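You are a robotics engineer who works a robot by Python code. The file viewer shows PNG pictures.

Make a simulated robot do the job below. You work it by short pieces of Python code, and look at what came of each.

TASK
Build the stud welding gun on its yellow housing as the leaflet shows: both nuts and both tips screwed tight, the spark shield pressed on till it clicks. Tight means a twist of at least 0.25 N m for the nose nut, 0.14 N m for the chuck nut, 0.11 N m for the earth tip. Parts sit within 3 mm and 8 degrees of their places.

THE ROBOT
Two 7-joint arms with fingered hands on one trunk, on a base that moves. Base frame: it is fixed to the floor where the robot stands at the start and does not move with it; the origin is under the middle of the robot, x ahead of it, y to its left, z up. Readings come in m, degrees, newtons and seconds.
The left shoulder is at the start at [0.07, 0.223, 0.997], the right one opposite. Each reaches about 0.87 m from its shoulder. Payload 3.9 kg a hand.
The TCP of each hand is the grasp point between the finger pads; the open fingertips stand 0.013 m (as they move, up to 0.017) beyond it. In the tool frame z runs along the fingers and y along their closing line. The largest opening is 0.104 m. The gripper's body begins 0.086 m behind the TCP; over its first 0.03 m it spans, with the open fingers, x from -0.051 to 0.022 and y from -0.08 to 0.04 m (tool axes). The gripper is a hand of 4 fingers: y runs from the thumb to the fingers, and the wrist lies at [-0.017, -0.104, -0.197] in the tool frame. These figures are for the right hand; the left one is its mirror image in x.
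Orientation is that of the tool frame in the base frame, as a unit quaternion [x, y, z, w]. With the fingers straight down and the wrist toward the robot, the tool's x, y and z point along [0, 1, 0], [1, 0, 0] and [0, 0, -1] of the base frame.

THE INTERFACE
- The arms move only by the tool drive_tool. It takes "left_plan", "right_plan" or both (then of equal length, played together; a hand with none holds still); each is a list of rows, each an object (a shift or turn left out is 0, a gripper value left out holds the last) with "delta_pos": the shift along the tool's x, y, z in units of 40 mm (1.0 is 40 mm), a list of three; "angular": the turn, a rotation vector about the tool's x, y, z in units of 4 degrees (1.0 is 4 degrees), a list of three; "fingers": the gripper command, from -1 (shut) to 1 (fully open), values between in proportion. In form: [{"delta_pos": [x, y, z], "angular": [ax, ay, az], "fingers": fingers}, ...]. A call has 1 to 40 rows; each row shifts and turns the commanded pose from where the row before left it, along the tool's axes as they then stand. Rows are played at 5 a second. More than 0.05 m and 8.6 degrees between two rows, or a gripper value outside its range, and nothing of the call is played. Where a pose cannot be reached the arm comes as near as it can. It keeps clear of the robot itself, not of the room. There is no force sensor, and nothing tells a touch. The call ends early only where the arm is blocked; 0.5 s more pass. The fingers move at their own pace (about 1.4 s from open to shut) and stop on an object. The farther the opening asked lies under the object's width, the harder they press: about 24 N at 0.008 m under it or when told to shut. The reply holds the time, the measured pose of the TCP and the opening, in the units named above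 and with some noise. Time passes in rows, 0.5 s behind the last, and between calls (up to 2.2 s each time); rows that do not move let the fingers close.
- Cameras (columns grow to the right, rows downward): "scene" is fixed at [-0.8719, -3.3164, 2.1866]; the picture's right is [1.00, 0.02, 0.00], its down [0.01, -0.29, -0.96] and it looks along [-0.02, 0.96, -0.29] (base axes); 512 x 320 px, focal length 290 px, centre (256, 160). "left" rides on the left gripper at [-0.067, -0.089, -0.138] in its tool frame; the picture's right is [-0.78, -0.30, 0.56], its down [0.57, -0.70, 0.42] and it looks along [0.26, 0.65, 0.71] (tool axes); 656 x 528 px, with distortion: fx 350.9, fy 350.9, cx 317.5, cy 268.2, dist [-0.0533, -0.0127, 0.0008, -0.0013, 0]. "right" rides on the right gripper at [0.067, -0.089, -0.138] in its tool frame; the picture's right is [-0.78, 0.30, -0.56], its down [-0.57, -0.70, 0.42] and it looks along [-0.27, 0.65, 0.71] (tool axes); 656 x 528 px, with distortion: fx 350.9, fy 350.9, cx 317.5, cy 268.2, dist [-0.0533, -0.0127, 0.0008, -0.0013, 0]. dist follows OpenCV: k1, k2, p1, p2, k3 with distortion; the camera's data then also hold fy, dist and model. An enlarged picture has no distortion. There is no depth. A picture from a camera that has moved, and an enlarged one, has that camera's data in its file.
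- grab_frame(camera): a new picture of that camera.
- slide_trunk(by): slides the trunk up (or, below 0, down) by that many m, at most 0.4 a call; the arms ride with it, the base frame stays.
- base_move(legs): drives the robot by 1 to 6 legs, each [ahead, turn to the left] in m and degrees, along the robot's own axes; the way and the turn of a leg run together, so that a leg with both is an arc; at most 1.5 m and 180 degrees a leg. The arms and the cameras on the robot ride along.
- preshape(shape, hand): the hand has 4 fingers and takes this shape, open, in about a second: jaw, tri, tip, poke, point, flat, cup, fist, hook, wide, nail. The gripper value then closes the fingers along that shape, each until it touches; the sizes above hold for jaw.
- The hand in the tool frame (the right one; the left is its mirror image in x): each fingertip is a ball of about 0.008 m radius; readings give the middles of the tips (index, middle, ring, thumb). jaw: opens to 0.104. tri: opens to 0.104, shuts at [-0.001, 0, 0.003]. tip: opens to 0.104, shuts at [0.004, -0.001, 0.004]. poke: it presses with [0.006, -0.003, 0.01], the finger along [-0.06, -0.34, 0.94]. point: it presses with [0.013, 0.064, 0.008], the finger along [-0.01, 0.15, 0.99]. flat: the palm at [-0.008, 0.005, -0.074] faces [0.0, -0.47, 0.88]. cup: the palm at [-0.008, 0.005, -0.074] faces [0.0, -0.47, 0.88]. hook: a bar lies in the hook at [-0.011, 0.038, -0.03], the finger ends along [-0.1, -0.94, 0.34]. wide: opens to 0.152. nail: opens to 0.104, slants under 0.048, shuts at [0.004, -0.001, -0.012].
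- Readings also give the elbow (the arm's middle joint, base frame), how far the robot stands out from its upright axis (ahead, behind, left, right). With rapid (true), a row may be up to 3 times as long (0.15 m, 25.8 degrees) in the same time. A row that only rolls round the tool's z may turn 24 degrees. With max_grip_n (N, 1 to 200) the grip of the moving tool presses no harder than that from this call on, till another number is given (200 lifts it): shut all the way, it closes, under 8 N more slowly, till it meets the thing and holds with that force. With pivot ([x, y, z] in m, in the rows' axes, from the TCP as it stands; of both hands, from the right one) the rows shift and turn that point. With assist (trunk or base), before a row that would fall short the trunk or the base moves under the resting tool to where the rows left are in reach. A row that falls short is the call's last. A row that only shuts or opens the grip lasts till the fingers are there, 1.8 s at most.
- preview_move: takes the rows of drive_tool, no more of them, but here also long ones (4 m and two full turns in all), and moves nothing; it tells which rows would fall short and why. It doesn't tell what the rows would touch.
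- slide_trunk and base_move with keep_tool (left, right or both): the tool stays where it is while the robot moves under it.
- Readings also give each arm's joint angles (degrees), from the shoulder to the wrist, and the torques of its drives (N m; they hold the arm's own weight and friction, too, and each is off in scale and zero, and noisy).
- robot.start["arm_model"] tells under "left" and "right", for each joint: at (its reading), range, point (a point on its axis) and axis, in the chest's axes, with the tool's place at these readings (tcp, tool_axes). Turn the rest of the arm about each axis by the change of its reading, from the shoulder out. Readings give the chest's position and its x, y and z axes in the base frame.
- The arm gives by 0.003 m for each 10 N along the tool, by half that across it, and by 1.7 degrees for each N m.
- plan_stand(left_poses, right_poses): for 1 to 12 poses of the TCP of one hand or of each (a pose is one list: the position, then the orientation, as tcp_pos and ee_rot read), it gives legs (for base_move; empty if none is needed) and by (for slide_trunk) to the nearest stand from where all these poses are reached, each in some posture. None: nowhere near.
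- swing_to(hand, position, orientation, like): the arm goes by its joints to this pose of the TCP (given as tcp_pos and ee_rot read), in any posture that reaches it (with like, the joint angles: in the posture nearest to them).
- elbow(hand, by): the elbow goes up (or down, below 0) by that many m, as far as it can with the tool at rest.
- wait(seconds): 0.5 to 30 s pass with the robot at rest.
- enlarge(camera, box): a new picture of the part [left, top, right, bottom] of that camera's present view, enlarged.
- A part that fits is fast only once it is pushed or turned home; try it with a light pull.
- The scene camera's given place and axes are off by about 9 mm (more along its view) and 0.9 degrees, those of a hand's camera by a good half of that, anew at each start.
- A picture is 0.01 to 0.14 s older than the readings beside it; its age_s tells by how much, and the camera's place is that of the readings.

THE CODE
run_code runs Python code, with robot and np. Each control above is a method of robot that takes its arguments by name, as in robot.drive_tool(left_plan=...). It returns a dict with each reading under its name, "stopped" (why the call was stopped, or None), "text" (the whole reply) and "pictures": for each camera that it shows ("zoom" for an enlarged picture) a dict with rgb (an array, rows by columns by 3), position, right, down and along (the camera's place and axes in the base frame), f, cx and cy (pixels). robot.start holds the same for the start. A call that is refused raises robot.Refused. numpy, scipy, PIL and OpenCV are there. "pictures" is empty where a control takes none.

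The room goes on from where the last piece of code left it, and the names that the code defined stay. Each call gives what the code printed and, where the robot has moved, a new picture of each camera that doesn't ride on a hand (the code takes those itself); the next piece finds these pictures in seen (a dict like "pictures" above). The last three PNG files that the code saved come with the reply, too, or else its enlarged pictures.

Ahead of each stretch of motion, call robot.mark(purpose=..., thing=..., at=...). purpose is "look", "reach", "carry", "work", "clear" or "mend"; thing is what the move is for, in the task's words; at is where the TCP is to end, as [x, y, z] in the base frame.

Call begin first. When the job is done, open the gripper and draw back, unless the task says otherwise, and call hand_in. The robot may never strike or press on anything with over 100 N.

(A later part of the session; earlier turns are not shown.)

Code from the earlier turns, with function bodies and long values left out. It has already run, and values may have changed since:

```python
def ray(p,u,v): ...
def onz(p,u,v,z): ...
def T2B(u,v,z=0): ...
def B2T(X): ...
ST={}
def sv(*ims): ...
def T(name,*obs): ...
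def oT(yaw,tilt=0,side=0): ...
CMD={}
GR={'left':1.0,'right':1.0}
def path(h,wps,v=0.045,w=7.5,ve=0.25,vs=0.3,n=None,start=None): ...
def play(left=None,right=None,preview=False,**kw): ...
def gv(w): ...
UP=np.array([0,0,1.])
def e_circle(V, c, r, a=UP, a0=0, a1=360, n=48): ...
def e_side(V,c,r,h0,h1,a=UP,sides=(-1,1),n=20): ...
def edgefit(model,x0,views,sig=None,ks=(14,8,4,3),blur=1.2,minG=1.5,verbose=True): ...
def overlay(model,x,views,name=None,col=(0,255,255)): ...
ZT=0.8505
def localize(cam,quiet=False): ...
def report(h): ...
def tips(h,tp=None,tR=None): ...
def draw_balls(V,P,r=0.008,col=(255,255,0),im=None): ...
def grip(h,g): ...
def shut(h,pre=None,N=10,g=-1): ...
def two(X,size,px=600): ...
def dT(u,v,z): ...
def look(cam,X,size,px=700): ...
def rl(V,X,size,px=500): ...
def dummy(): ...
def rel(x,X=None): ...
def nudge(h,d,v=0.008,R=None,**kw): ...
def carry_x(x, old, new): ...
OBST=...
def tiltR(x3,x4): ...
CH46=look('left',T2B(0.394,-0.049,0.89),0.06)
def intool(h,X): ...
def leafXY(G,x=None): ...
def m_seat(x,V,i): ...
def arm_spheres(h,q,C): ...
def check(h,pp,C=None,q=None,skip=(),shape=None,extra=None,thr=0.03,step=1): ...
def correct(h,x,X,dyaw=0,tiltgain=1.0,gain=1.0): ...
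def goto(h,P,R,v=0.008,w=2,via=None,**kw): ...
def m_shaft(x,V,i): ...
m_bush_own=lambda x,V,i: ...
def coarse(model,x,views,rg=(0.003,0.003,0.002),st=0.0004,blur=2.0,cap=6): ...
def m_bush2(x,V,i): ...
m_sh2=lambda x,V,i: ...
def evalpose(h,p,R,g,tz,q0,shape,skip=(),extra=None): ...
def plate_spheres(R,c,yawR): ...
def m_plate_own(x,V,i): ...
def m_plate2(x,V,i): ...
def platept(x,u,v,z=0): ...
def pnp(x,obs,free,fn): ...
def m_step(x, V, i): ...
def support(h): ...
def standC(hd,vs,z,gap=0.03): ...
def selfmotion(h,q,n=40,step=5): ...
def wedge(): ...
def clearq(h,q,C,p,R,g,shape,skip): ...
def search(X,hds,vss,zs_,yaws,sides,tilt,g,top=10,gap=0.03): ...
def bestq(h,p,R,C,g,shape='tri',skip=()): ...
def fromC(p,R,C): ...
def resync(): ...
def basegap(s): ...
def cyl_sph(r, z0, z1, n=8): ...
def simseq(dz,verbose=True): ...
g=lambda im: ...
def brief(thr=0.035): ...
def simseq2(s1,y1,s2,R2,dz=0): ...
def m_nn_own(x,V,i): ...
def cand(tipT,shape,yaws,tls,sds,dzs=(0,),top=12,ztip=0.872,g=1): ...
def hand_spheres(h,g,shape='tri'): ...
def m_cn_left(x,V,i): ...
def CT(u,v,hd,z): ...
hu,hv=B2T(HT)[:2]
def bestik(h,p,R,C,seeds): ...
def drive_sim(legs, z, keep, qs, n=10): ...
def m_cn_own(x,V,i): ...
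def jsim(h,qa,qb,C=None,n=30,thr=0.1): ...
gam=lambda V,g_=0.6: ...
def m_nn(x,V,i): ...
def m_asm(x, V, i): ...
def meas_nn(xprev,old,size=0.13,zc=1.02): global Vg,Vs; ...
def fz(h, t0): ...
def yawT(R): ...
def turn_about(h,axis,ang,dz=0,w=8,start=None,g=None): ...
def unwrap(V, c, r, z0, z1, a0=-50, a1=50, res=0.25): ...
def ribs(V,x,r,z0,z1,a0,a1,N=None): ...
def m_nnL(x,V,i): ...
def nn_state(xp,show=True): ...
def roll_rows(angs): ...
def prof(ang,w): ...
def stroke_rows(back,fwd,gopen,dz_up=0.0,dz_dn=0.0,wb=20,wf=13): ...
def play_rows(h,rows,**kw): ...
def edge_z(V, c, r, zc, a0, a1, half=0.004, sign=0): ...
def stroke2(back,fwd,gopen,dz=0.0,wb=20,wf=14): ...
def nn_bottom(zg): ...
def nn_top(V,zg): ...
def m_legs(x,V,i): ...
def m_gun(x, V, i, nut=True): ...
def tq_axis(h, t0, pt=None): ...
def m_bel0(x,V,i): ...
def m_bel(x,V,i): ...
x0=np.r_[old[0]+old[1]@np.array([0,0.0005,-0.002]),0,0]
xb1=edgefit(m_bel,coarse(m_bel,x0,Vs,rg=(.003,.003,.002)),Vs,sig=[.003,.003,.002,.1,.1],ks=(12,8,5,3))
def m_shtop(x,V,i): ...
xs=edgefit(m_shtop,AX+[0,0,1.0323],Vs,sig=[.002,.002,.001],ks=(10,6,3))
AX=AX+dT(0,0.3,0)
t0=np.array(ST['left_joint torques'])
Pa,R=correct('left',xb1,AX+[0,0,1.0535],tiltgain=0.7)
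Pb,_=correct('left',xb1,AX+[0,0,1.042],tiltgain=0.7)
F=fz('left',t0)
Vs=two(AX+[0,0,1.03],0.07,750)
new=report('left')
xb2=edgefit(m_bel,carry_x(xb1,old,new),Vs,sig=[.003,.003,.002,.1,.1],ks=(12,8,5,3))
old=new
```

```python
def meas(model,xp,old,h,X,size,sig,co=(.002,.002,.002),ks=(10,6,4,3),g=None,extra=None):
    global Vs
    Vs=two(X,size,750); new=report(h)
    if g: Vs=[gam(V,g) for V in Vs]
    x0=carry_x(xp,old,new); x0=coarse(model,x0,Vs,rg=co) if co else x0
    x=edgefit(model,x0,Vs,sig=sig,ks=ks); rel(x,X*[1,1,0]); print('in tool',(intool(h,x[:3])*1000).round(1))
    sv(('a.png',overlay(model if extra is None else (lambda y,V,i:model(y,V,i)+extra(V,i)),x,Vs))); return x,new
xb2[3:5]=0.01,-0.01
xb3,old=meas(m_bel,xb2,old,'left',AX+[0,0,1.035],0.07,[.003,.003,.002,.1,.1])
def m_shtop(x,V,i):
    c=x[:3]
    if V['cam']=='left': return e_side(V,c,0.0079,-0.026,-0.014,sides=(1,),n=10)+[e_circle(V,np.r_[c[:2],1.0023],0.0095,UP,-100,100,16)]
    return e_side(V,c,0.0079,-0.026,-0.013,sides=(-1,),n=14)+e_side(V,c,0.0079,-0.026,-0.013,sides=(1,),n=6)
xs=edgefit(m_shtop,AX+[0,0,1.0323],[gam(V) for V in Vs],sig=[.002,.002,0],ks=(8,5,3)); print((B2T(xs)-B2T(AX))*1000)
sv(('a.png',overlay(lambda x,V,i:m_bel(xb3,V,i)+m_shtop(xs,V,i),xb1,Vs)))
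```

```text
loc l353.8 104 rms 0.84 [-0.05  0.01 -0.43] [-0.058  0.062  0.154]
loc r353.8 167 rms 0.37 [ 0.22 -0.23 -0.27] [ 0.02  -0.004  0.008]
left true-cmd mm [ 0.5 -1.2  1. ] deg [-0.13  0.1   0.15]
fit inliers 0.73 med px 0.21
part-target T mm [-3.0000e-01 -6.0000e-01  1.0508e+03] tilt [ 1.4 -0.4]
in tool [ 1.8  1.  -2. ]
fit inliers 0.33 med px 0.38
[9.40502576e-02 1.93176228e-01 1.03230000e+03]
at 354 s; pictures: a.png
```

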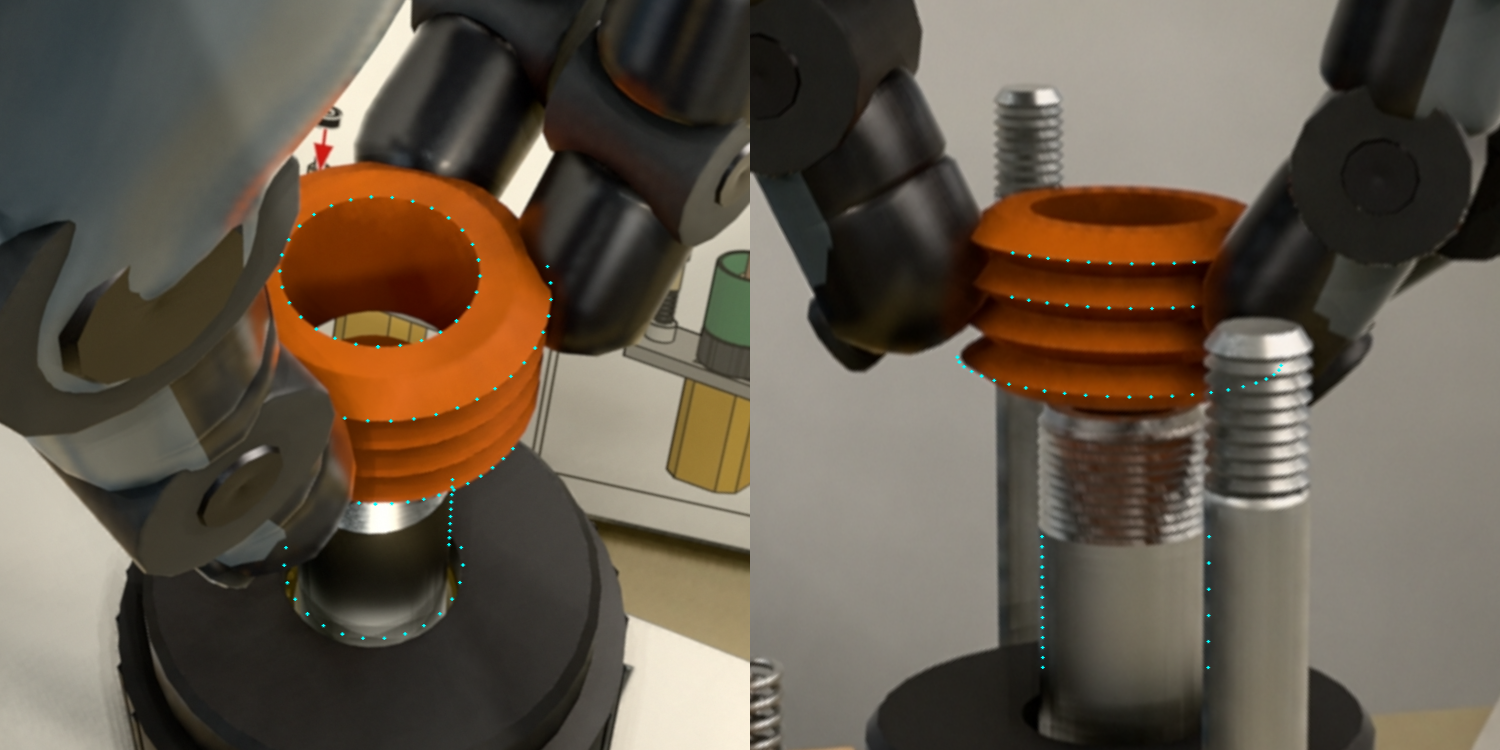

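```python
def bot(x,h): return x[:3]-tiltR(x[3],x[4])[:,2]*h
AX=AX+dT(0.05,0.1,0); d=AX+[0,0,1.0334]-bot(xb3,0.016); print(d*1000)
nudge('left',d,v=0.003); dummy()
```

```text
[ 0.83349841  0.46584903 -1.37356537]
left t 354.6 T [ 0.1415 -0.3977  1.0464] err mm [ 0.5 -1.9  0. ] deg [-0.11  0.16 -0.07] open 0.0208 q [42.0, 52.0, -82.3, 129.9, 9.2, -72.4, 82.1] elb [-0.02 -0.01  1.28]
at 355 s; pictures: scene, n.png
```

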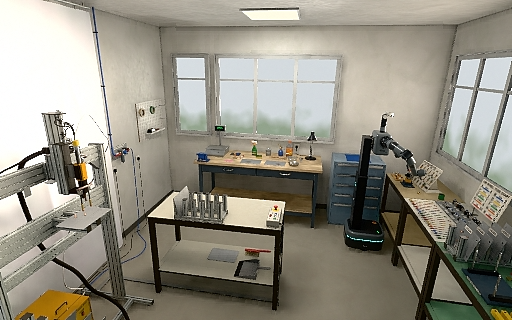

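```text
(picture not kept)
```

```python
xb4,old=meas(m_bel,xb3,old,'left',AX+[0,0,1.035],0.07,[.003,.003,.002,.1,.1],co=(.001,.001,.001)); print('bottom',(B2T(bot(xb4,0.016))-B2T(AX))*1000)
```

```text
loc l354.6 100 rms 0.77 [ 0.97 -0.22 -0.23] [0.057 0.027 0.067]
loc r354.6 163 rms 0.38 [ 0.16 -0.16 -0.25] [ 0.013 -0.007 -0.005]
left true-cmd mm [ 1.2 -1.7  0.9] deg [-0.11  0.09  0.16]
fit inliers 0.62 med px 0.27
part-target T mm [ 1.0000e+00 -4.0000e-01  1.0495e+03] tilt [ 1.6 -0.6]
in tool [ 1.7  0.9 -2.2]
bottom [ 5.87817966e-01 -2.66506455e-01  1.03345958e+03]
at 355 s; pictures: a.png
```

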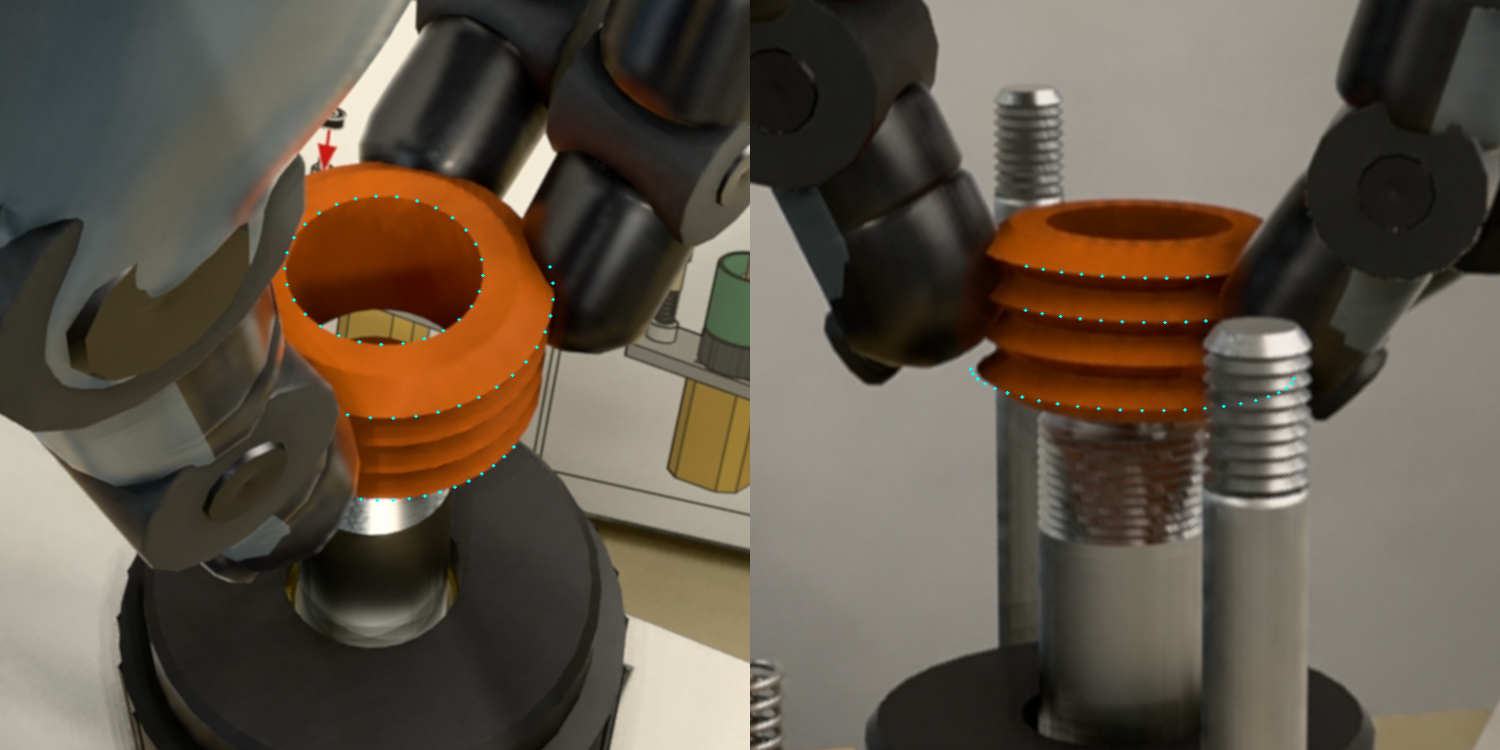

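```python
P0,R=CMD['left']; t0=np.array(ST['left_joint torques'])
play(left=[(P0+dT(-0.7,0.4,-0.3),R,-1),(P0+dT(-0.7,0.4,-1.5),R,-1),(P0+dT(-0.7,0.4,-3),R,-1),(P0+dT(-0.7,0.4,-4),R,-1)]); print(fz('left',t0)); dummy()
```

```text
left t 355.7 T [ 0.1423 -0.3973  1.0447] err mm [ 2.1 -2.2  2.3] deg [-0.21  0.1  -0.07] open 0.0208 q [41.7, 52.0, -82.3, 129.5, 8.9, -71.9, 82.0] elb [-0.02 -0.01  1.28]
[-0.9  0.3  3. ]
at 356 s; pictures: scene, n.png
```

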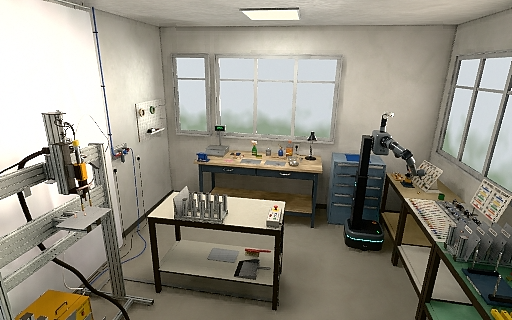

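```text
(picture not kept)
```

```python
xb5,old=meas(m_bel,xb4,old,'left',AX+[0,0,1.035],0.07,[.003,.003,.002,.1,.1],co=(.001,.001,.001)); print('bottom',(B2T(bot(xb5,0.016))-B2T(AX))*1000)
```

```text
loc l355.7 103 rms 0.78 [-0.27  0.77 -0.09] [-0.032  0.02   0.06 ]
loc r355.7 158 rms 0.41 [ 0.33 -0.2  -0.24] [ 0.016 -0.001  0.008]
left true-cmd mm [ 2.4 -1.8  3.1] deg [-0.18  0.09  0.15]
fit inliers 0.77 med px 0.20
part-target T mm [1.8000e+00 3.0000e-01 1.0479e+03] tilt [2.6 1.1]
in tool [ 2.   1.1 -2.4]
bottom [ 1.09318984e+00 -4.73111439e-02  1.03191155e+03]
at 356 s; pictures: a.png
```

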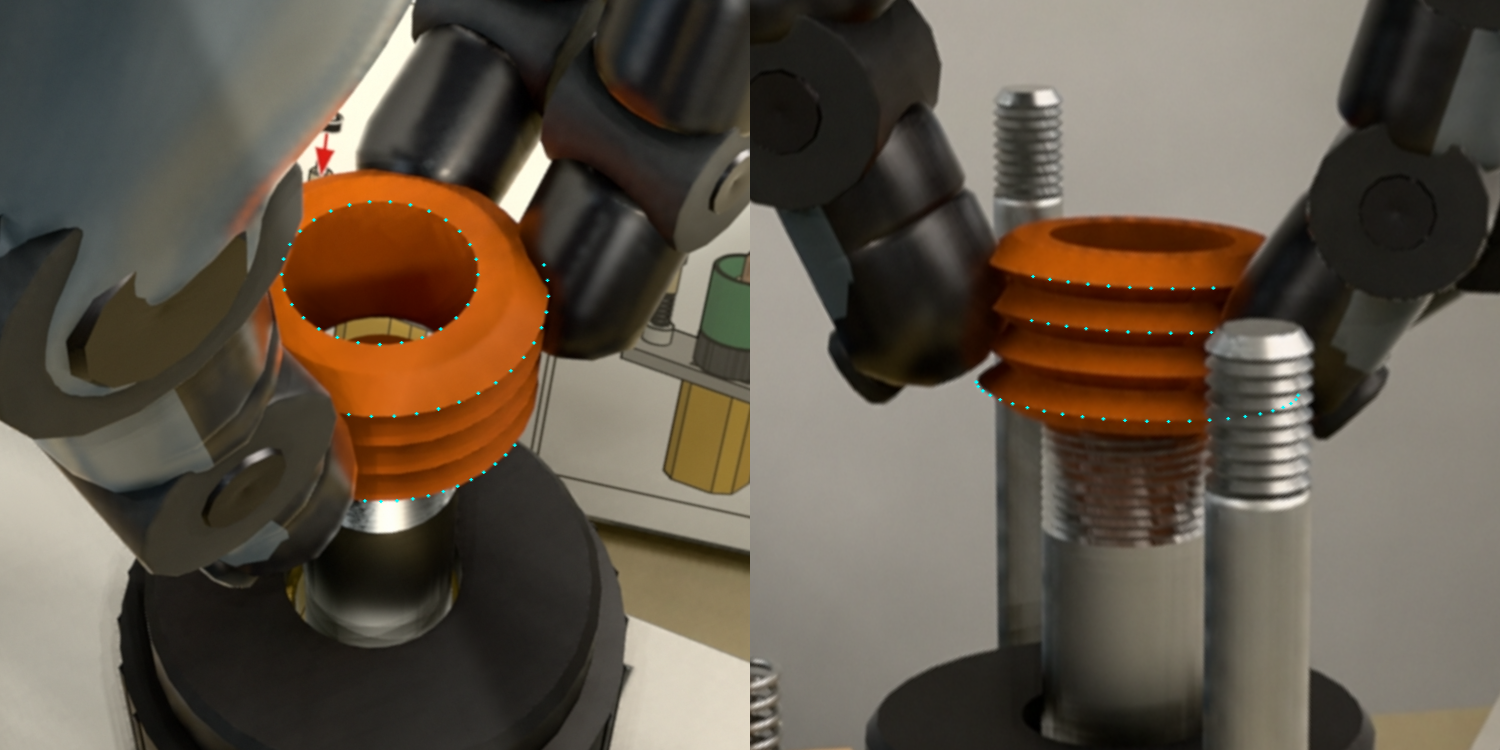

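```python
P0,R=CMD['left']
play(left=[(P0+dT(-0.7,0,0.4),R,-1),(P0+dT(-1.5,0,0.4),R,-1),(P0+dT(-2.2,0,0),R,-1),(P0+dT(-2.2,0,-1),R,-1)]); print(fz('left',t0)); dummy()
```

```text
left t 356.6 T [ 0.14   -0.3964  1.0448] err mm [ 2.1 -1.2  3.4] deg [-0.21  0.1  -0.07] open 0.0208 q [41.4, 52.2, -82.3, 129.9, 8.5, -72.1, 82.1] elb [-0.02 -0.01  1.28]
[ 1.1 -1.2  2.9]
at 357 s; pictures: scene, n.png
```

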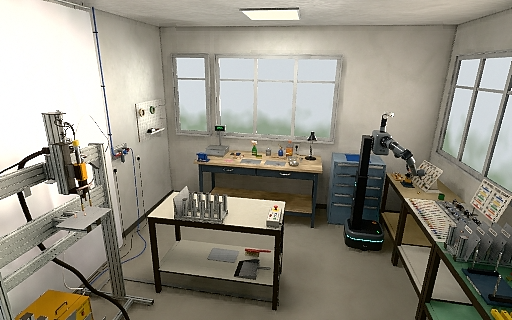

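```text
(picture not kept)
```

```python
xb6,old=meas(m_bel,xb5,old,'left',AX+[0,0,1.035],0.07,[.003,.003,.002,.1,.1],co=(.001,.001,.001)); print('bottom',(B2T(bot(xb6,0.016))-B2T(AX))*1000)
```

```text
loc l356.6 105 rms 0.77 [-0.44 -0.05  0.49] [-0.042 -0.04   0.061]
loc r356.6 156 rms 0.39 [ 0.27 -0.15 -0.17] [0.017 0.    0.005]
left true-cmd mm [ 2.4 -0.8  3.9] deg [-0.21  0.06  0.15]
fit inliers 0.66 med px 0.14
part-target T mm [-6.0000e-01  1.2000e+00  1.0479e+03] tilt [2.7 1.7]
in tool [ 2.   1.1 -2.6]
bottom [-1.37602707e+00  7.42868526e-01  1.03190018e+03]
at 357 s; pictures: a.png
```

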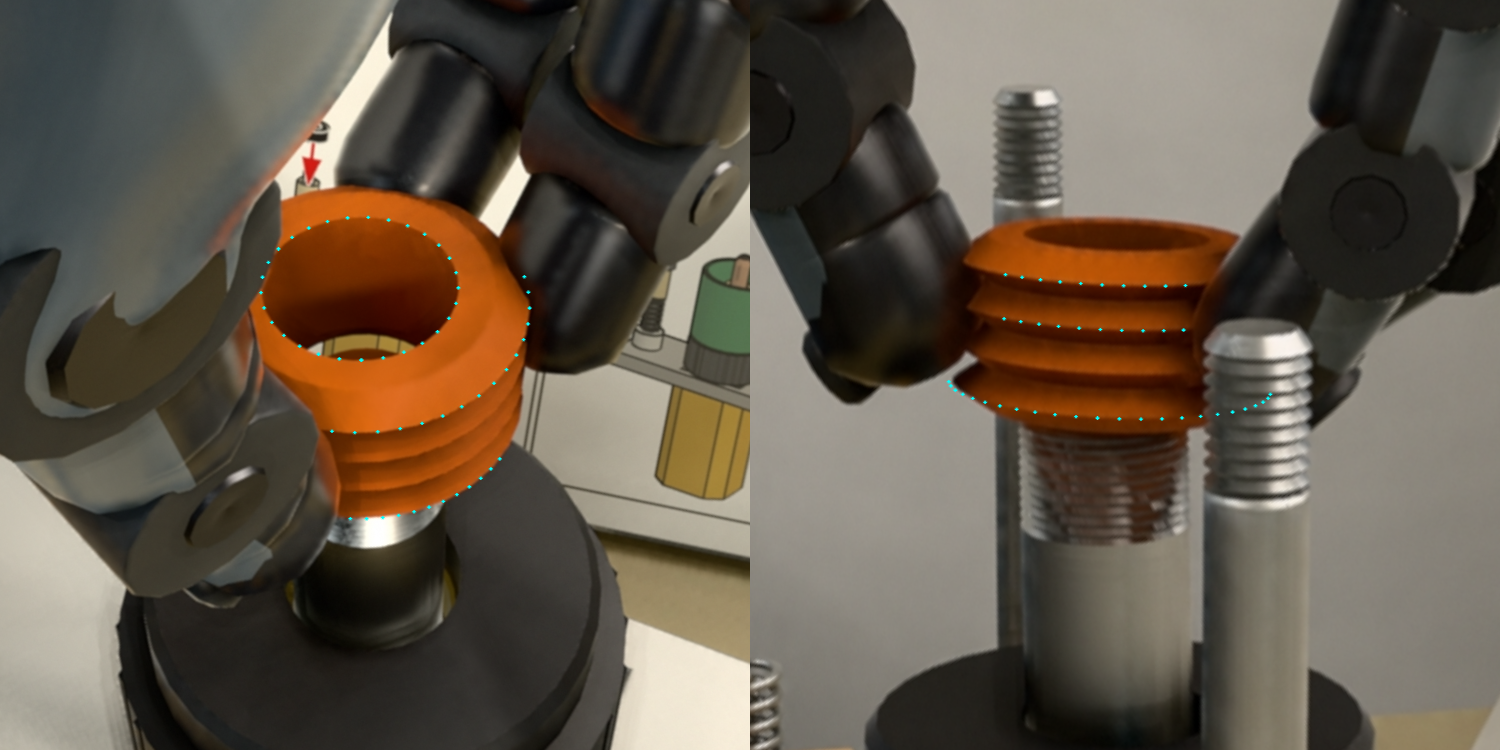

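```python
def m_shl(x,V,i):
    c=x[:3]; a=tiltR(x[3],x[4])[:,2]
    if V['cam']=='left': return e_side(V,c,0.0079,-0.026,-0.008,a,sides=(1,),n=14)+[e_circle(V,c-a*0.0118,0.0079,a,-25,75,16)]
    return e_side(V,c,0.0079,-0.028,-0.013,a,n=14)+[e_circle(V,c-a*0.0118,0.0079,a,-70,70,14)]
Vg=[gam(V) for V in Vs]
x0=np.r_[AX+dT(-1.7,0.7,1032.2),-0.02,0.01]; xs=edgefit(m_shl,coarse(m_shl,x0,Vg,rg=(.0016,.0016,0)),Vg,sig=[.002,.002,.0005,.03,.03],ks=(8,5,3)); rel(xs,AX)
print('bellows bottom - shaft top',(B2T(bot(xb6,0.016))-B2T(xs[:3]))*1000)
V2=[gam(rl(V,AX+[0,0,1.022],0.045,750),0.55) for V in Vs]
sv(('a.png',overlay(lambda x,V,i:m_bel(xb6,V,i)+m_shl(xs,V,i),xb1,V2)))
```

```text
fit inliers 0.53 med px 0.27
part-target T mm [-2.4000e+00 -1.0000e-01  1.0327e+03] tilt [-1.4  0.1]
bellows bottom - shaft top [ 1.03576676  0.80400287 -0.82039586]
at 357 s; pictures: a.png
```

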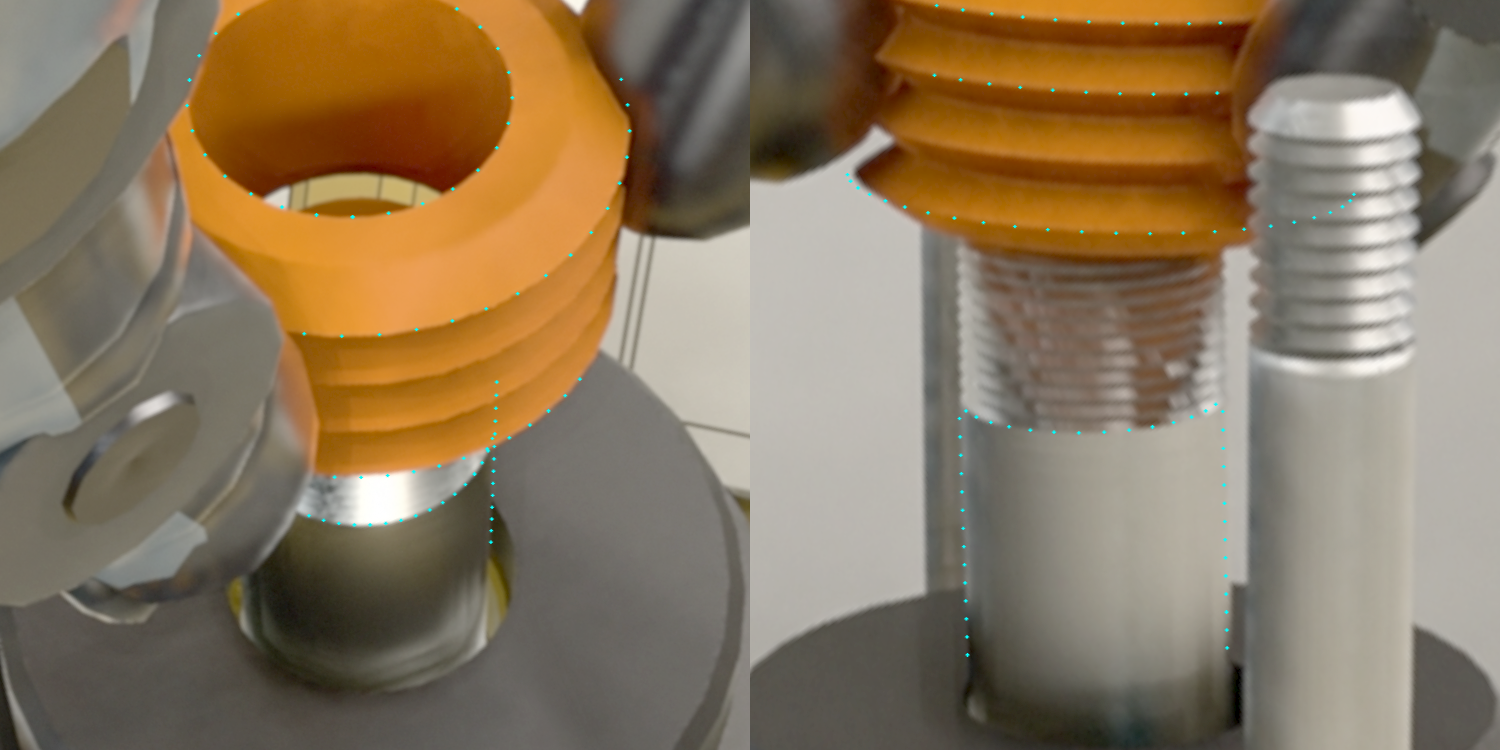

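```python
P0,R=CMD['left']
play(left=[(P0+dT(-0.6,-0.7,0.3),R,-1),(P0+dT(-1.2,-1.4,0.3),R,-1),(P0+dT(-1.7,-2.0,0.3),R,-1)]); print(fz('left',t0)); dummy()
```

```text
left t 357.6 T [ 0.1376 -0.3992  1.0422] err mm [ 1.3 -1.9  0.5] deg [-0.05  0.06  0.09] open 0.0209 q [41.2, 51.8, -82.6, 129.8, 8.1, -72.4, 82.3] elb [-0.02 -0.01  1.28]
[ 2.  -1.2 -1.1]
at 358 s; pictures: scene, n.png
```

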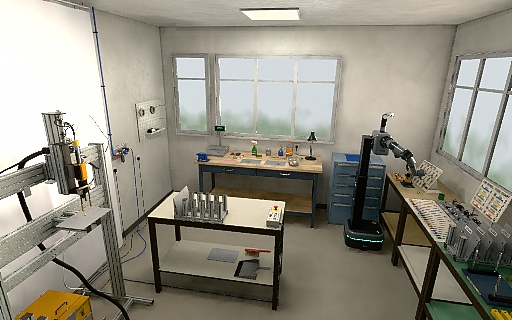

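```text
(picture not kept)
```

```python
def chk_bel():
    global xb6,old,xs
    xb6,old=meas(m_bel,xb6,old,'left',AX+[0,0,xb6[2]-0.013],0.07,[.003,.003,.002,.1,.1],co=(.001,.001,.001)); Vg=[gam(V) for V in Vs]
    xs=edgefit(m_shl,coarse(m_shl,xs,Vg,rg=(.002,.002,0)),Vg,sig=[.002,.002,.0005,.03,.03],ks=(8,5,3)); rel(xs,AX); print('bellows bottom - shaft top',(B2T(bot(xb6,0.016))-B2T(xs[:3]))*1000)
    sv(('a.png',overlay(lambda x,V,i:m_bel(xb6,V,i)+m_shl(xs,V,i),xb1,Vs)))
chk_bel()
```

```text
loc l357.6 103 rms 0.80 [ 0.69 -0.66  0.65] [-0.027 -0.112 -0.016]
loc r357.6 157 rms 0.38 [ 0.27 -0.22 -0.27] [ 0.017 -0.008 -0.001]
left true-cmd mm [ 2.  -0.2  1.3] deg [-0.13  0.12  0.15]
fit inliers 0.71 med px 0.16
part-target T mm [-3.0000e+00 -4.0000e-01  1.0452e+03] tilt [ 1.3 -0.8]
in tool [ 1.8  0.9 -2.2]
fit inliers 0.47 med px 0.35
part-target T mm [-2.4000e+00 -9.0000e-01  1.0328e+03] tilt [-0.7  1.2]
bellows bottom - shaft top [-1.01976601  0.6819494  -3.59178652]
at 358 s; pictures: a.png
```

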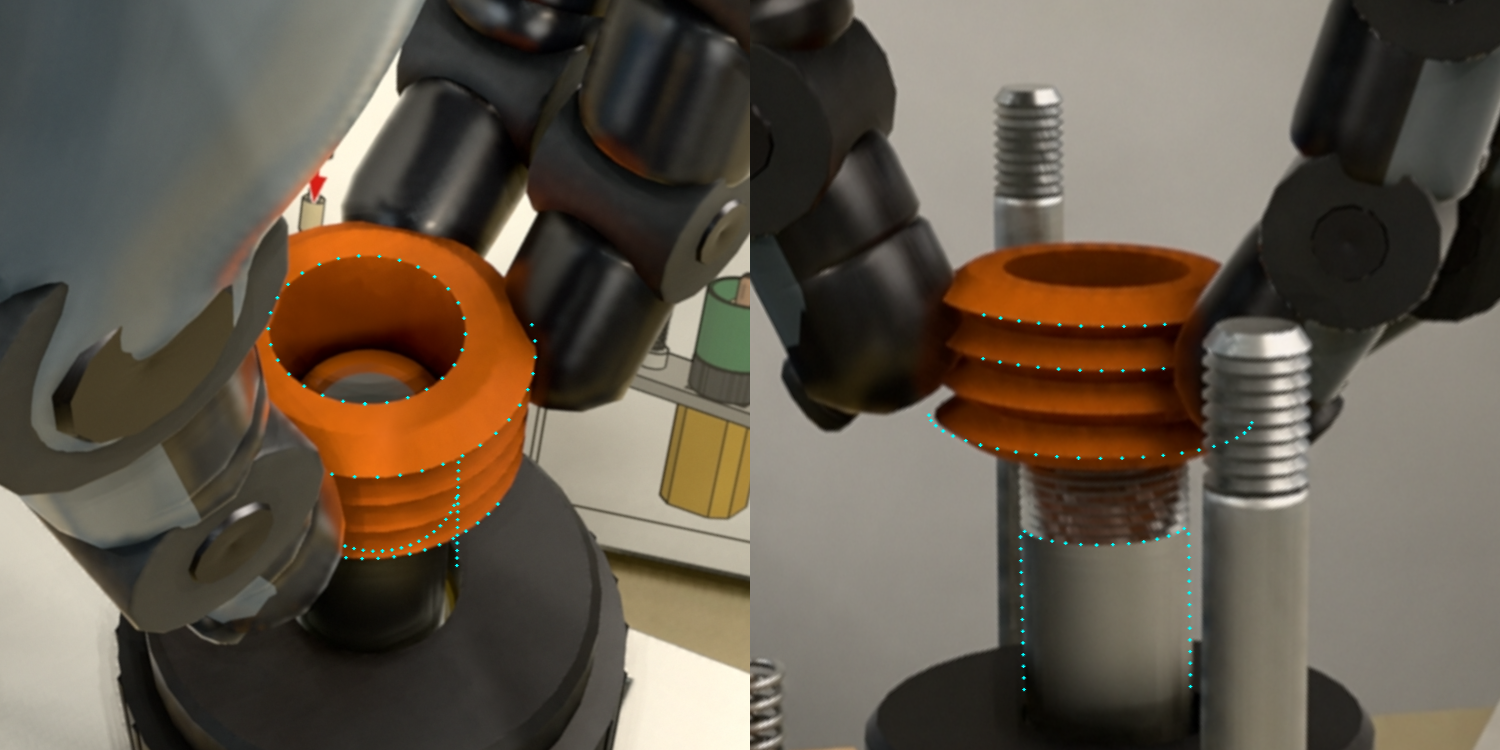

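```python
robot.mark(purpose='carry',thing='bellows',at=(AX+[0,0,1.017]).tolist())
P0,R=CMD['left']; Pd=P0+dT(2.8,0.2,-(1.0452-1.0185)*1000)
goto('left',Pd,R,v=0.008,via=[(P0+dT(2.6,0.2,-6),R)]); print(fz('left',t0))
CH=T2B(0.394,-0.049,0.907)
GRs=GR['left']; GR['left']=gv(0.04)
ppc=path('left',[(Pd+dT(0,0,35),R),(Pd+dT(12,15,62),oT(-16)),(T2B(0.19,-0.27,1.085),oT(-13)),(T2B(0.23,-0.09,1.03),oT(-8),gv(0.036)),(CH+dT(-30,6,50),oT(-5)),(CH+dT(0,0,28),oT(-5),gv(0.034))],v=0.045); GR['left']=GRs
check('left',ppc,thr=0.05,skip=('nose','thread','bush2'))
```

```text
left t 359.2 T [ 0.1419 -0.3983  1.0155] err mm [ 2.8 -1.5  0.5] deg [-0.05  0.06  0.03] open 0.0209 q [39.3, 50.1, -83.9, 125.4, 5.2, -69.4, 82.7] elb [-0.03 -0.01  1.27]
[ 1.  -1.2 -1.4]
left 16 rows; ik True jmargin 8 q [ 50.  57. -85.  65.  56. -18.  43.] elb [-0.01  0.    1.32] {'block': (45, 15, 'hand0'), 'chuck': (22, 15, 'hand11'), 'shaft': (12, 0, 'hand4'), 'legL': (18, 3, 'hand11'), 'legR': (35, 0, 'hand0'), 'plate': (49, 0, 'hand11')}
at 359 s; pictures: scene
```

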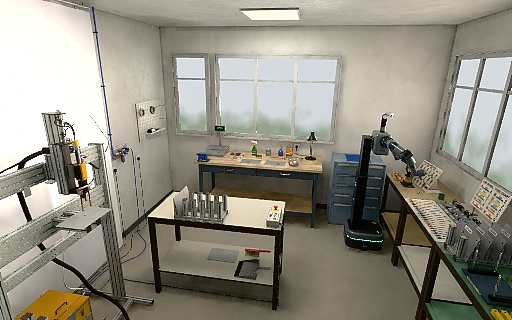

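```python
xb6,old=meas(m_bel,xb6,old,'left',AX+[0,0,1.012],0.07,[.003,.003,.002,.1,.1],co=(.0015,.0015,.001)); print('bottom',(B2T(bot(xb6,0.016))-B2T(AX))*1000)
```

```text
loc l359.2 109 rms 0.77 [0.13 0.18 0.01] [-0.08   0.008  0.062]
loc r359.2 152 rms 0.40 [ 0.23 -0.25 -0.31] [ 0.023 -0.012  0.003]
left true-cmd mm [ 1.7 -0.6  1.1] deg [-0.14  0.13  0.14]
fit inliers 0.65 med px 0.17
part-target T mm [-5.0000e-01 -6.0000e-01  1.0181e+03] tilt [ 1.7 -0.4]
in tool [ 1.8  0.9 -2.1]
bottom [-9.55608337e-01 -4.80145527e-01  1.00213525e+03]
at 359 s; pictures: a.png
```

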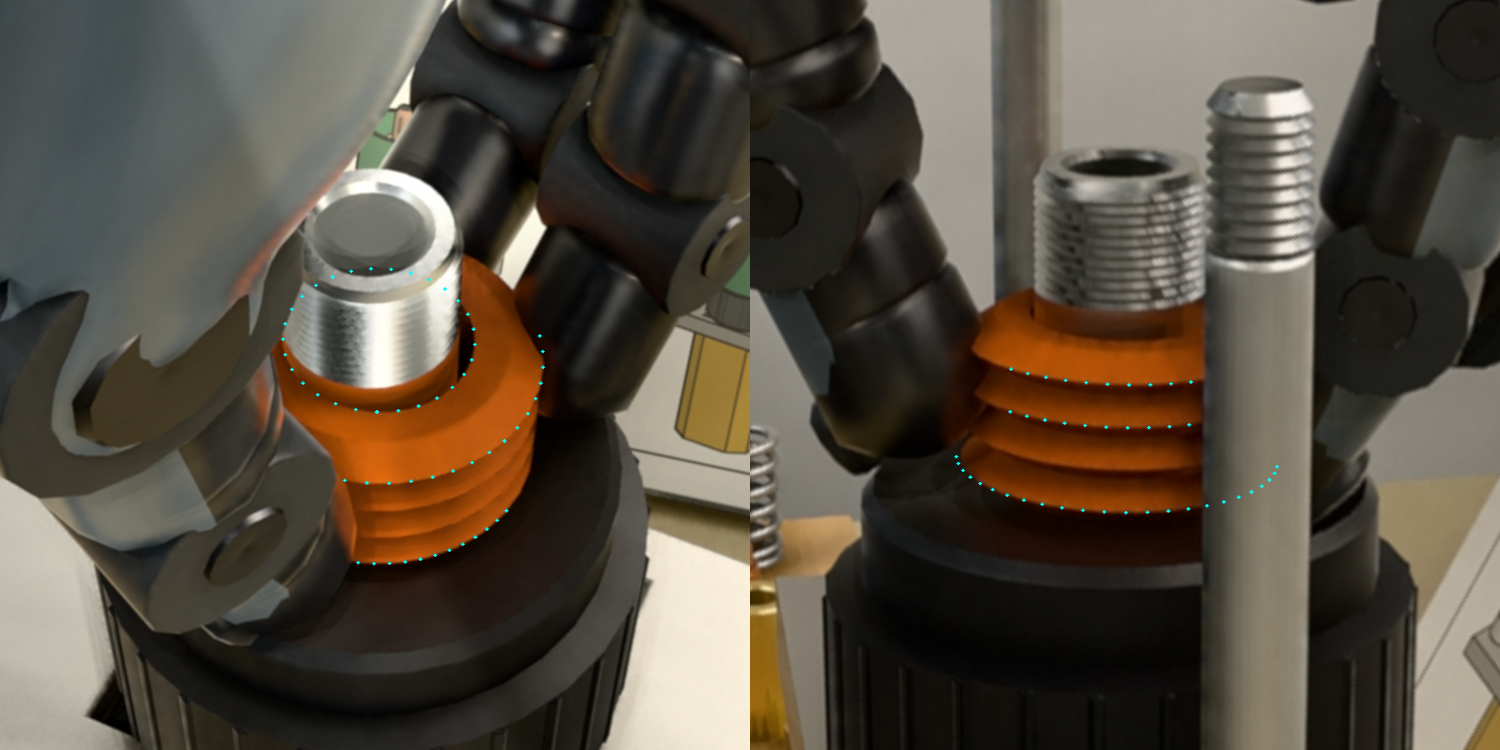

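```python
SHV=Vs
robot.mark(purpose='clear',thing='bellows',at=(Pd+dT(0,0,35)).tolist())
play(left=grip('left',gv(0.04))+ppc[:3])
robot.mark(purpose='reach',thing='chuck',at=CH.tolist())
play(left=ppc[3:]); OBST['bel']=('c',hu,hv,0.015,1.0185)
```

```text
left t 362.2 T [ 0.1596 -0.3692  1.0825] err mm [2.3 0.5 3.1] deg [ 0.19 -0.29 -0.05] open 0.0394 q [43.0, 58.4, -76.9, 134.3, 15.9, -72.9, 80.2] elb [-0.03  0.01  1.3 ]
left t 365.3 T [ 0.3963 -0.0493  0.9335] err mm [ 2.2 -0.7 -1.5] deg [0.02 0.16 0.1 ] open 0.0347 q [50.2, 56.6, -85.4, 64.5, 57.6, -17.9, 42.2] elb [-0.   -0.    1.32]
at 365 s; pictures: scene
```

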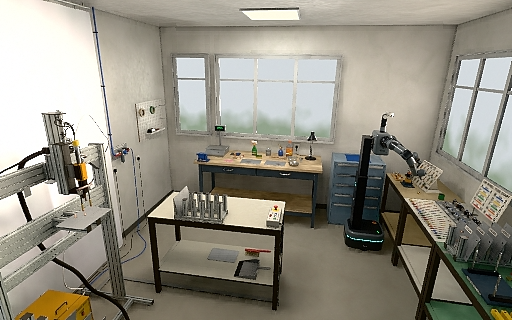

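```python
localize('left'); localize('right'); report('left')
Vc=look('left',CH-[0,0,0.018],0.07,750); Vr=gam(look('right',AX+[0,0,1.018],0.07,750),0.8)
sv(('a.png',np.hstack([Vc['rgb'],Vr['rgb']])))
Lf=look('right',leafXY(np.array([[660.,520]]))[0],0.12,700); sv(('b.png',Lf['rgb']))
print(type(CH46)); sv(('c.png',CH46['rgb'] if isinstance(CH46,dict) else CH46[0]['rgb']))
```

```text
leaflet not in view
loc r365.3 158 rms 0.40 [ 0.18 -0.28 -0.26] [ 0.023 -0.007 -0.001]
left true-cmd mm [ 1.1 -0.4 -1.1] deg [0.06 0.21 0.13]
<class 'dict'>
at 365 s; pictures: a.png, b.png, c.png
```

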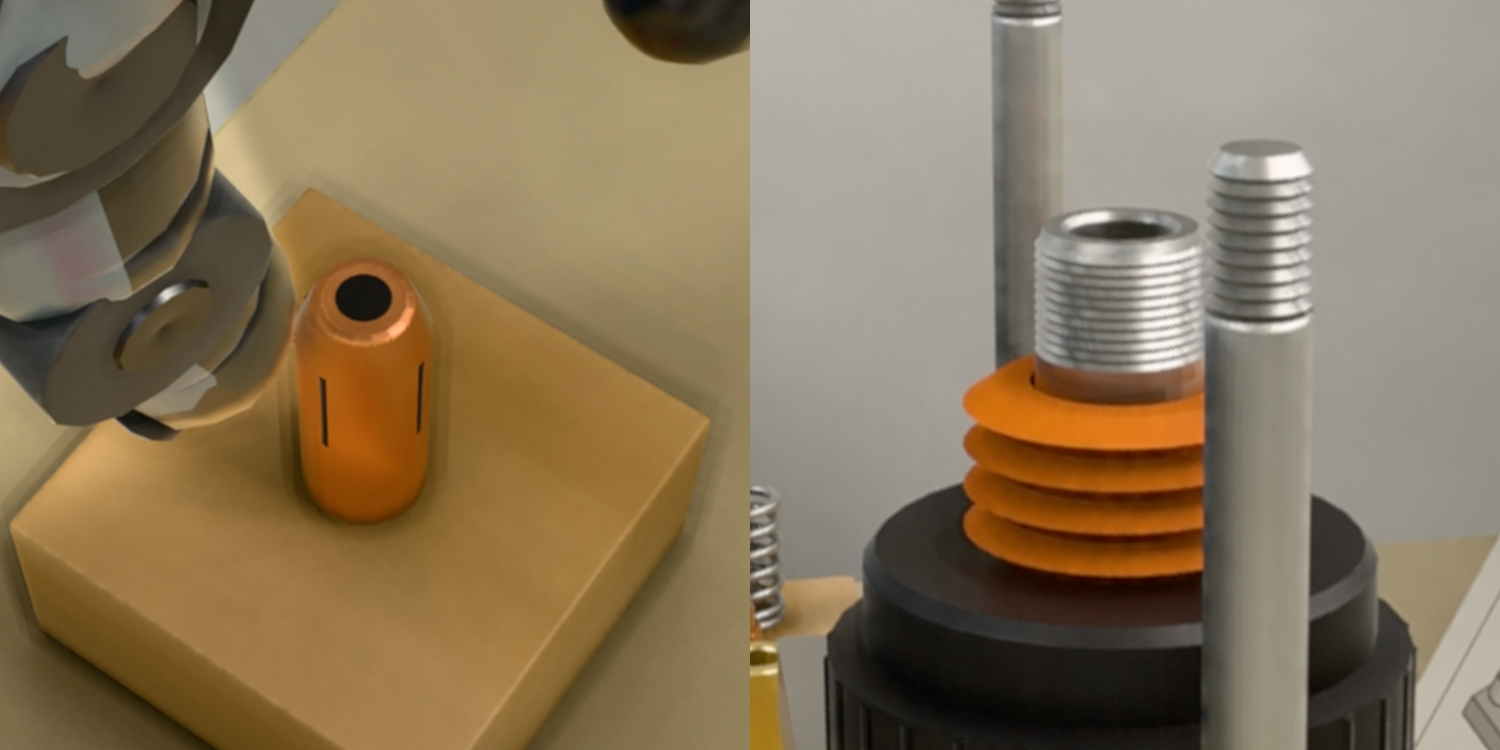

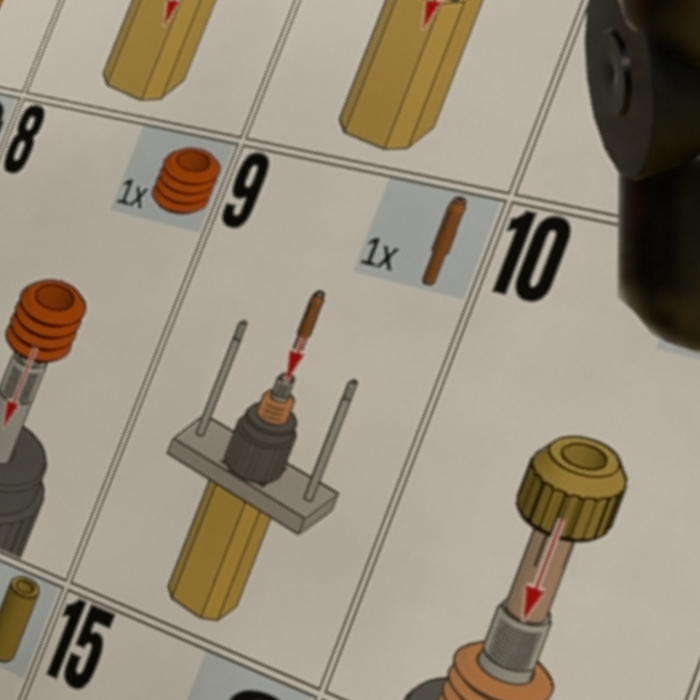

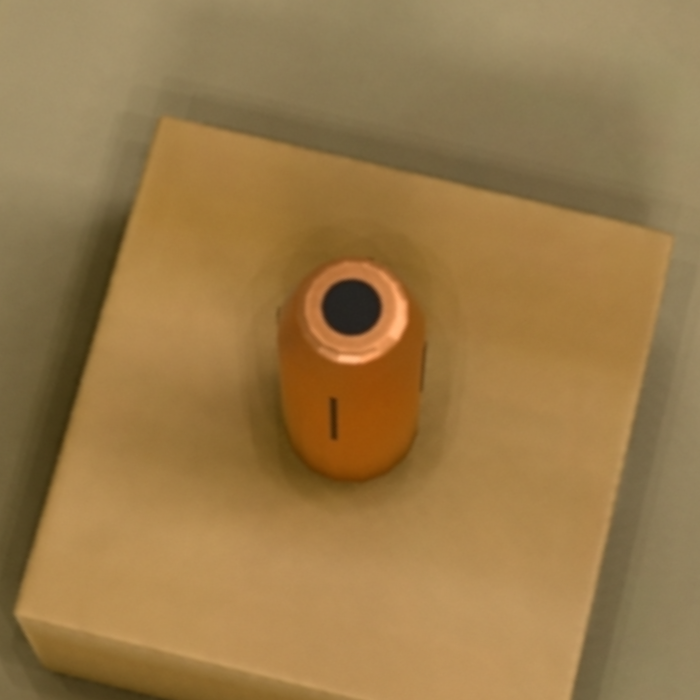

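```python
Xc=T('chuck top',(Vc,363.5,298),(CH46,352,307)); Xb=T('block corner',(Vc,710,421),(CH46,672,236)); Xb=T('block corner2',(Vc,310,188),(CH46,162,118))
def m_ch0(x,V,i):
    c=x[:3]; return [e_circle(V,c,x[3],UP,0,360,20)]+e_side(V,c,x[4],-0.026,-0.010,n=12)
xch=edgefit(m_ch0,np.r_[Xc,0.0025,0.006],[Vc,CH46],sig=[.002,.002,.002,.001,.001],ks=(8,5,3)); print(B2T(xch[:3]),xch[3:]*1000)
xch=edgefit(m_ch0,xch,[Vc],sig=[.002,.002,.0002,.001,.001],ks=(8,5,3)); print(B2T(xch[:3]),xch[3:]*1000,intool('left',xch[:3])*1000)
def m_bore(x,V,i): c=x[:3]; return [e_circle(V,c,x[3],UP,0,360,24)]+e_side(V,c,x[4],-0.011,-0.002,n=12)
Vh=[gam(rl(V,AX+[0,0,1.03],0.03,600),0.8) for V in SHV]
xbo=edgefit(m_bore,np.r_[AX+[0,0,1.0323],0.0048,0.0079],Vh,sig=[.002,.002,.001,.001,.0003],ks=(16,8,5)); rel(xbo,AX); print(xbo[3:]*1000)
sv(('a.png',overlay(m_ch0,xch,[Vc])),('b.png',overlay(m_bore,xbo,Vh)))
```

```text
chuck top [1.258  0.2899 0.9045] T [ 0.393 -0.049  0.904] [0.0004 0.0004]
block corner [1.2788 0.2614 0.8722] T [ 0.418 -0.074  0.872] [0.0003 0.0003]
block corner2 [1.2863 0.3103 0.8732] T [ 0.417 -0.025  0.873] [0.0004 0.0004]
fit inliers 0.52 med px 0.21
[ 0.39088311 -0.04995124  0.90698542] [2.40631728 6.06341932]
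fit inliers 0.70 med px 0.21
[ 0.39089183 -0.04994593  0.90698549] [2.41388091 6.06067114] [-1.11527365 -4.0330639  26.90789853]
fit inliers 0.33 med px 0.50
part-target T mm [-6.0000e-01 -3.0000e-01  1.0324e+03] tilt [0.3 0.4]
[5.15267857 7.82554952]
at 365 s; pictures: a.png, b.png
```

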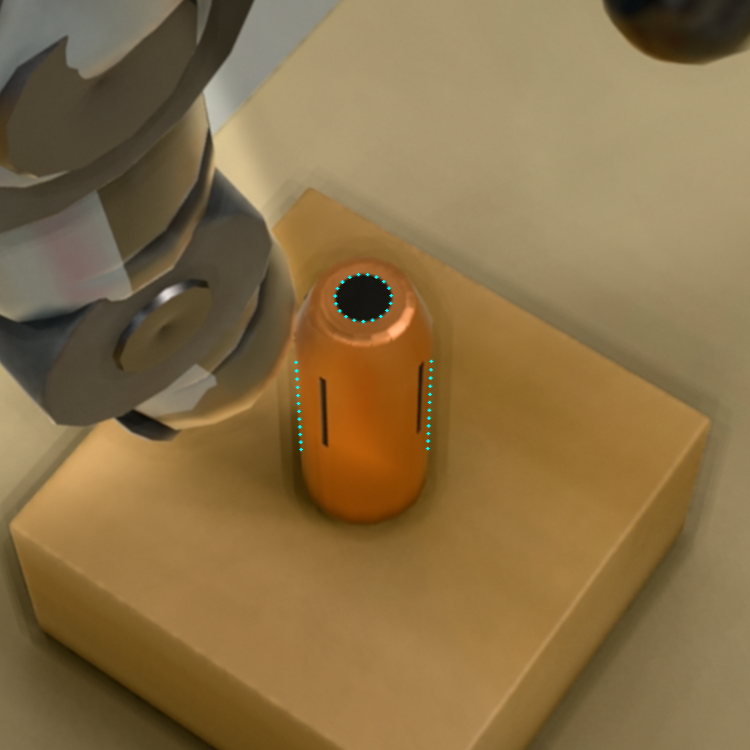

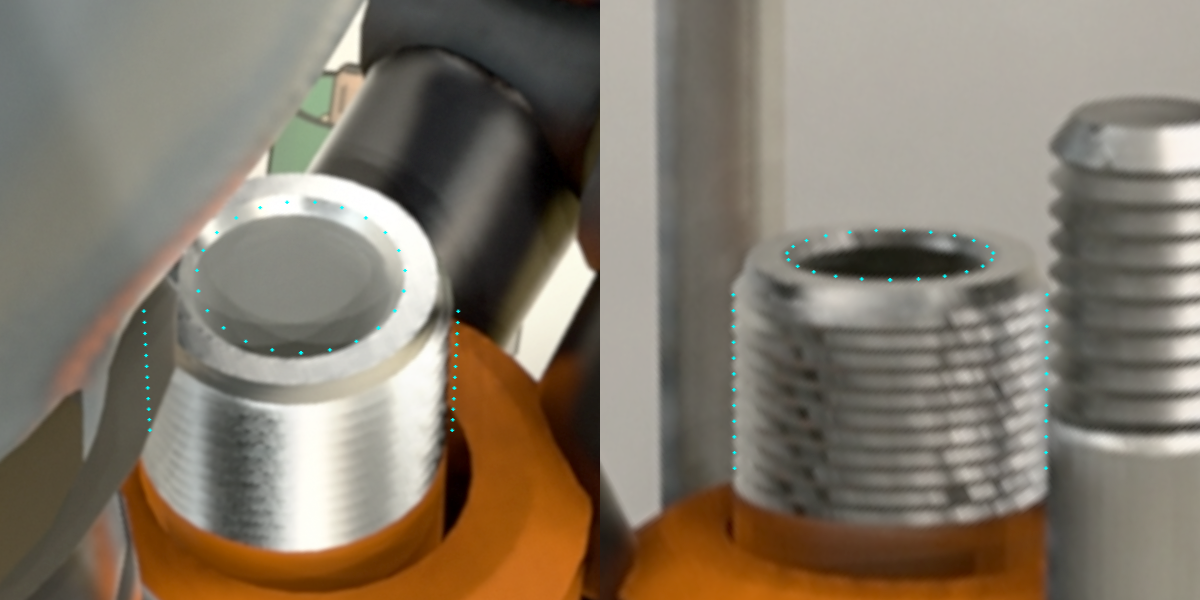

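```python
def zon(V,uv,X):
    o,d=ray(V,*uv); t=((X-o)[:2]@d[:2])/(d[:2]@d[:2]); return (o+d*t)[2]
for tb,bt in[((11,524),(40,630)),((710,421),(686,528))]:
    X=onz(Vc,*bt,ZT); print(B2T(X),zon(Vc,tb,X))
for zb in(0.8725,0.8745,0.8765):
    n=onz(Vc,364,523,zb); e=n-Vc['position']; e[2]=0; c=n+e/np.linalg.norm(e)*0.00605; print(zb,B2T(c),zon(Vc,(363.5,298),c),np.linalg.norm(onz(Vc,710,421,zb)-onz(Vc,310,188,zb)),np.linalg.norm(onz(Vc,11,524,zb)-onz(Vc,310,188,zb)))
```

```text
[ 0.3667398  -0.02481916  0.8505    ] 0.8747931193340178
[ 0.41647119 -0.07461275  0.8505    ] 0.8736915613814654
0.8725 [ 0.39255538 -0.04868217  0.8725    ] 0.9036502766678115 0.04981687330924952 0.049563121875020794
0.8745 [ 0.39171661 -0.04928319  0.8745    ] 0.9052405870350807 0.049312618616720434 0.049061435696791056
0.8765 [ 0.39087785 -0.04988421  0.8765    ] 0.9068308974023499 0.048808363924191404 0.04855974951856154
at 365 s; pictures: none, as the robot has not moved
```

```python
Xc=onz(Vc,363.5,298,0.905); it=intool('left',Xc); print(B2T(Xc),it*1000); R=CMD['left'][1]
P=CMD['left'][0]+R@(it+[-0.0013,-0.0005,0.011])
robot.mark(purpose='reach',thing='chuck',at=P.tolist())
pp=path('left',[(P+[0,0,0.022],R,gv(0.03)),(P,R,gv(0.026))],v=0.014,ve=0.2); check('left',pp,skip=('chuck',),thr=0.05)
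shut('left',pp,N=10); dummy()
```

```text
[ 0.3919165  -0.04929439  0.905     ] [-0.3794041  -3.05994251 28.88985914]
left 6 rows; ik True jmargin 55 q [ 48.  51. -86.  57.  57. -14.  42.] elb [-0.   -0.02  1.29] {'leaflet': (41, 5, 'hand25'), 'table': (31, 5, 'hand0'), 'block': (5, 5, 'hand0')}
left t 368.0 T [ 0.3944 -0.0511  0.8935] err mm [ 3.9 -1.4 -1.6] deg [0.02 0.16 0.1 ] open 0.0002 q [49.1, 50.7, -88.5, 56.1, 58.7, -13.4, 41.9] elb [ 0.   -0.02  1.3 ]
tips [[-6.7, 7.9, 3.9], [11.2, 9.3, 4.3], [30.5, -7.1, -53.8], [0.0, -12.5, 4.3]]
at 368 s; pictures: scene, n.png
```

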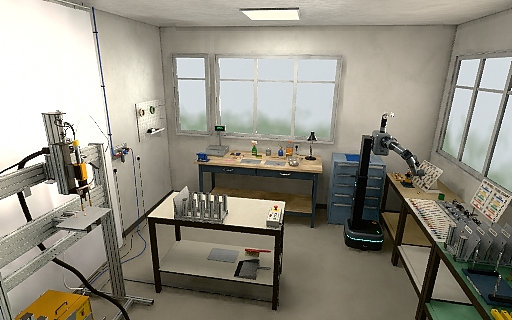

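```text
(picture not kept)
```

```python
report('left'); V=look('left',Xc-[0,0,0.015],0.06,700); sv(('a.png',draw_balls(V,tips('left'),im=overlay(m_ch0,np.r_[Xc,0.0024,0.006],[V]))))
chS=np.array([(0.001,0,z,0.006) for z in(-0.005,0.01,0.025,0.037)])
pp=path('left',[(P+dT(0,0,30),R),(P+dT(-20,3,55),R),(T2B(0.25,-0.075,1.03),oT(-8)),(T2B(0.195,-0.27,1.11),oT(-13)),(AX+dT(10,15,0)+[0,0,1.10],oT(-18)),(AX+[0,0,1.084],oT(-18))],v=0.045,ve=0.1); check('left',pp,skip=('chuck',),extra=chS,thr=0.05)
```

```text
left true-cmd mm [ 2.4 -1.1 -0.5] deg [0.06 0.1  0.09]
left 16 rows; ik True jmargin 6 q [ 47.  55. -80. 135.  16. -75.  82.] elb [-0.01 -0.    1.3 ] {'leaflet': (45, 0, 'hand25'), 'table': (15, 0, 'part'), 'block': (-12, 0, 'part'), 'shaft': (9, 15, 'part'), 'bush2': (45, 15, 'part'), 'legL': (24, 12, 'part'), 'legR': (43, 15, 'hand0'), 'nose': (38, 15, 'part'), 'bel': (23, 15, 'part')}
at 368 s; pictures: a.png
```

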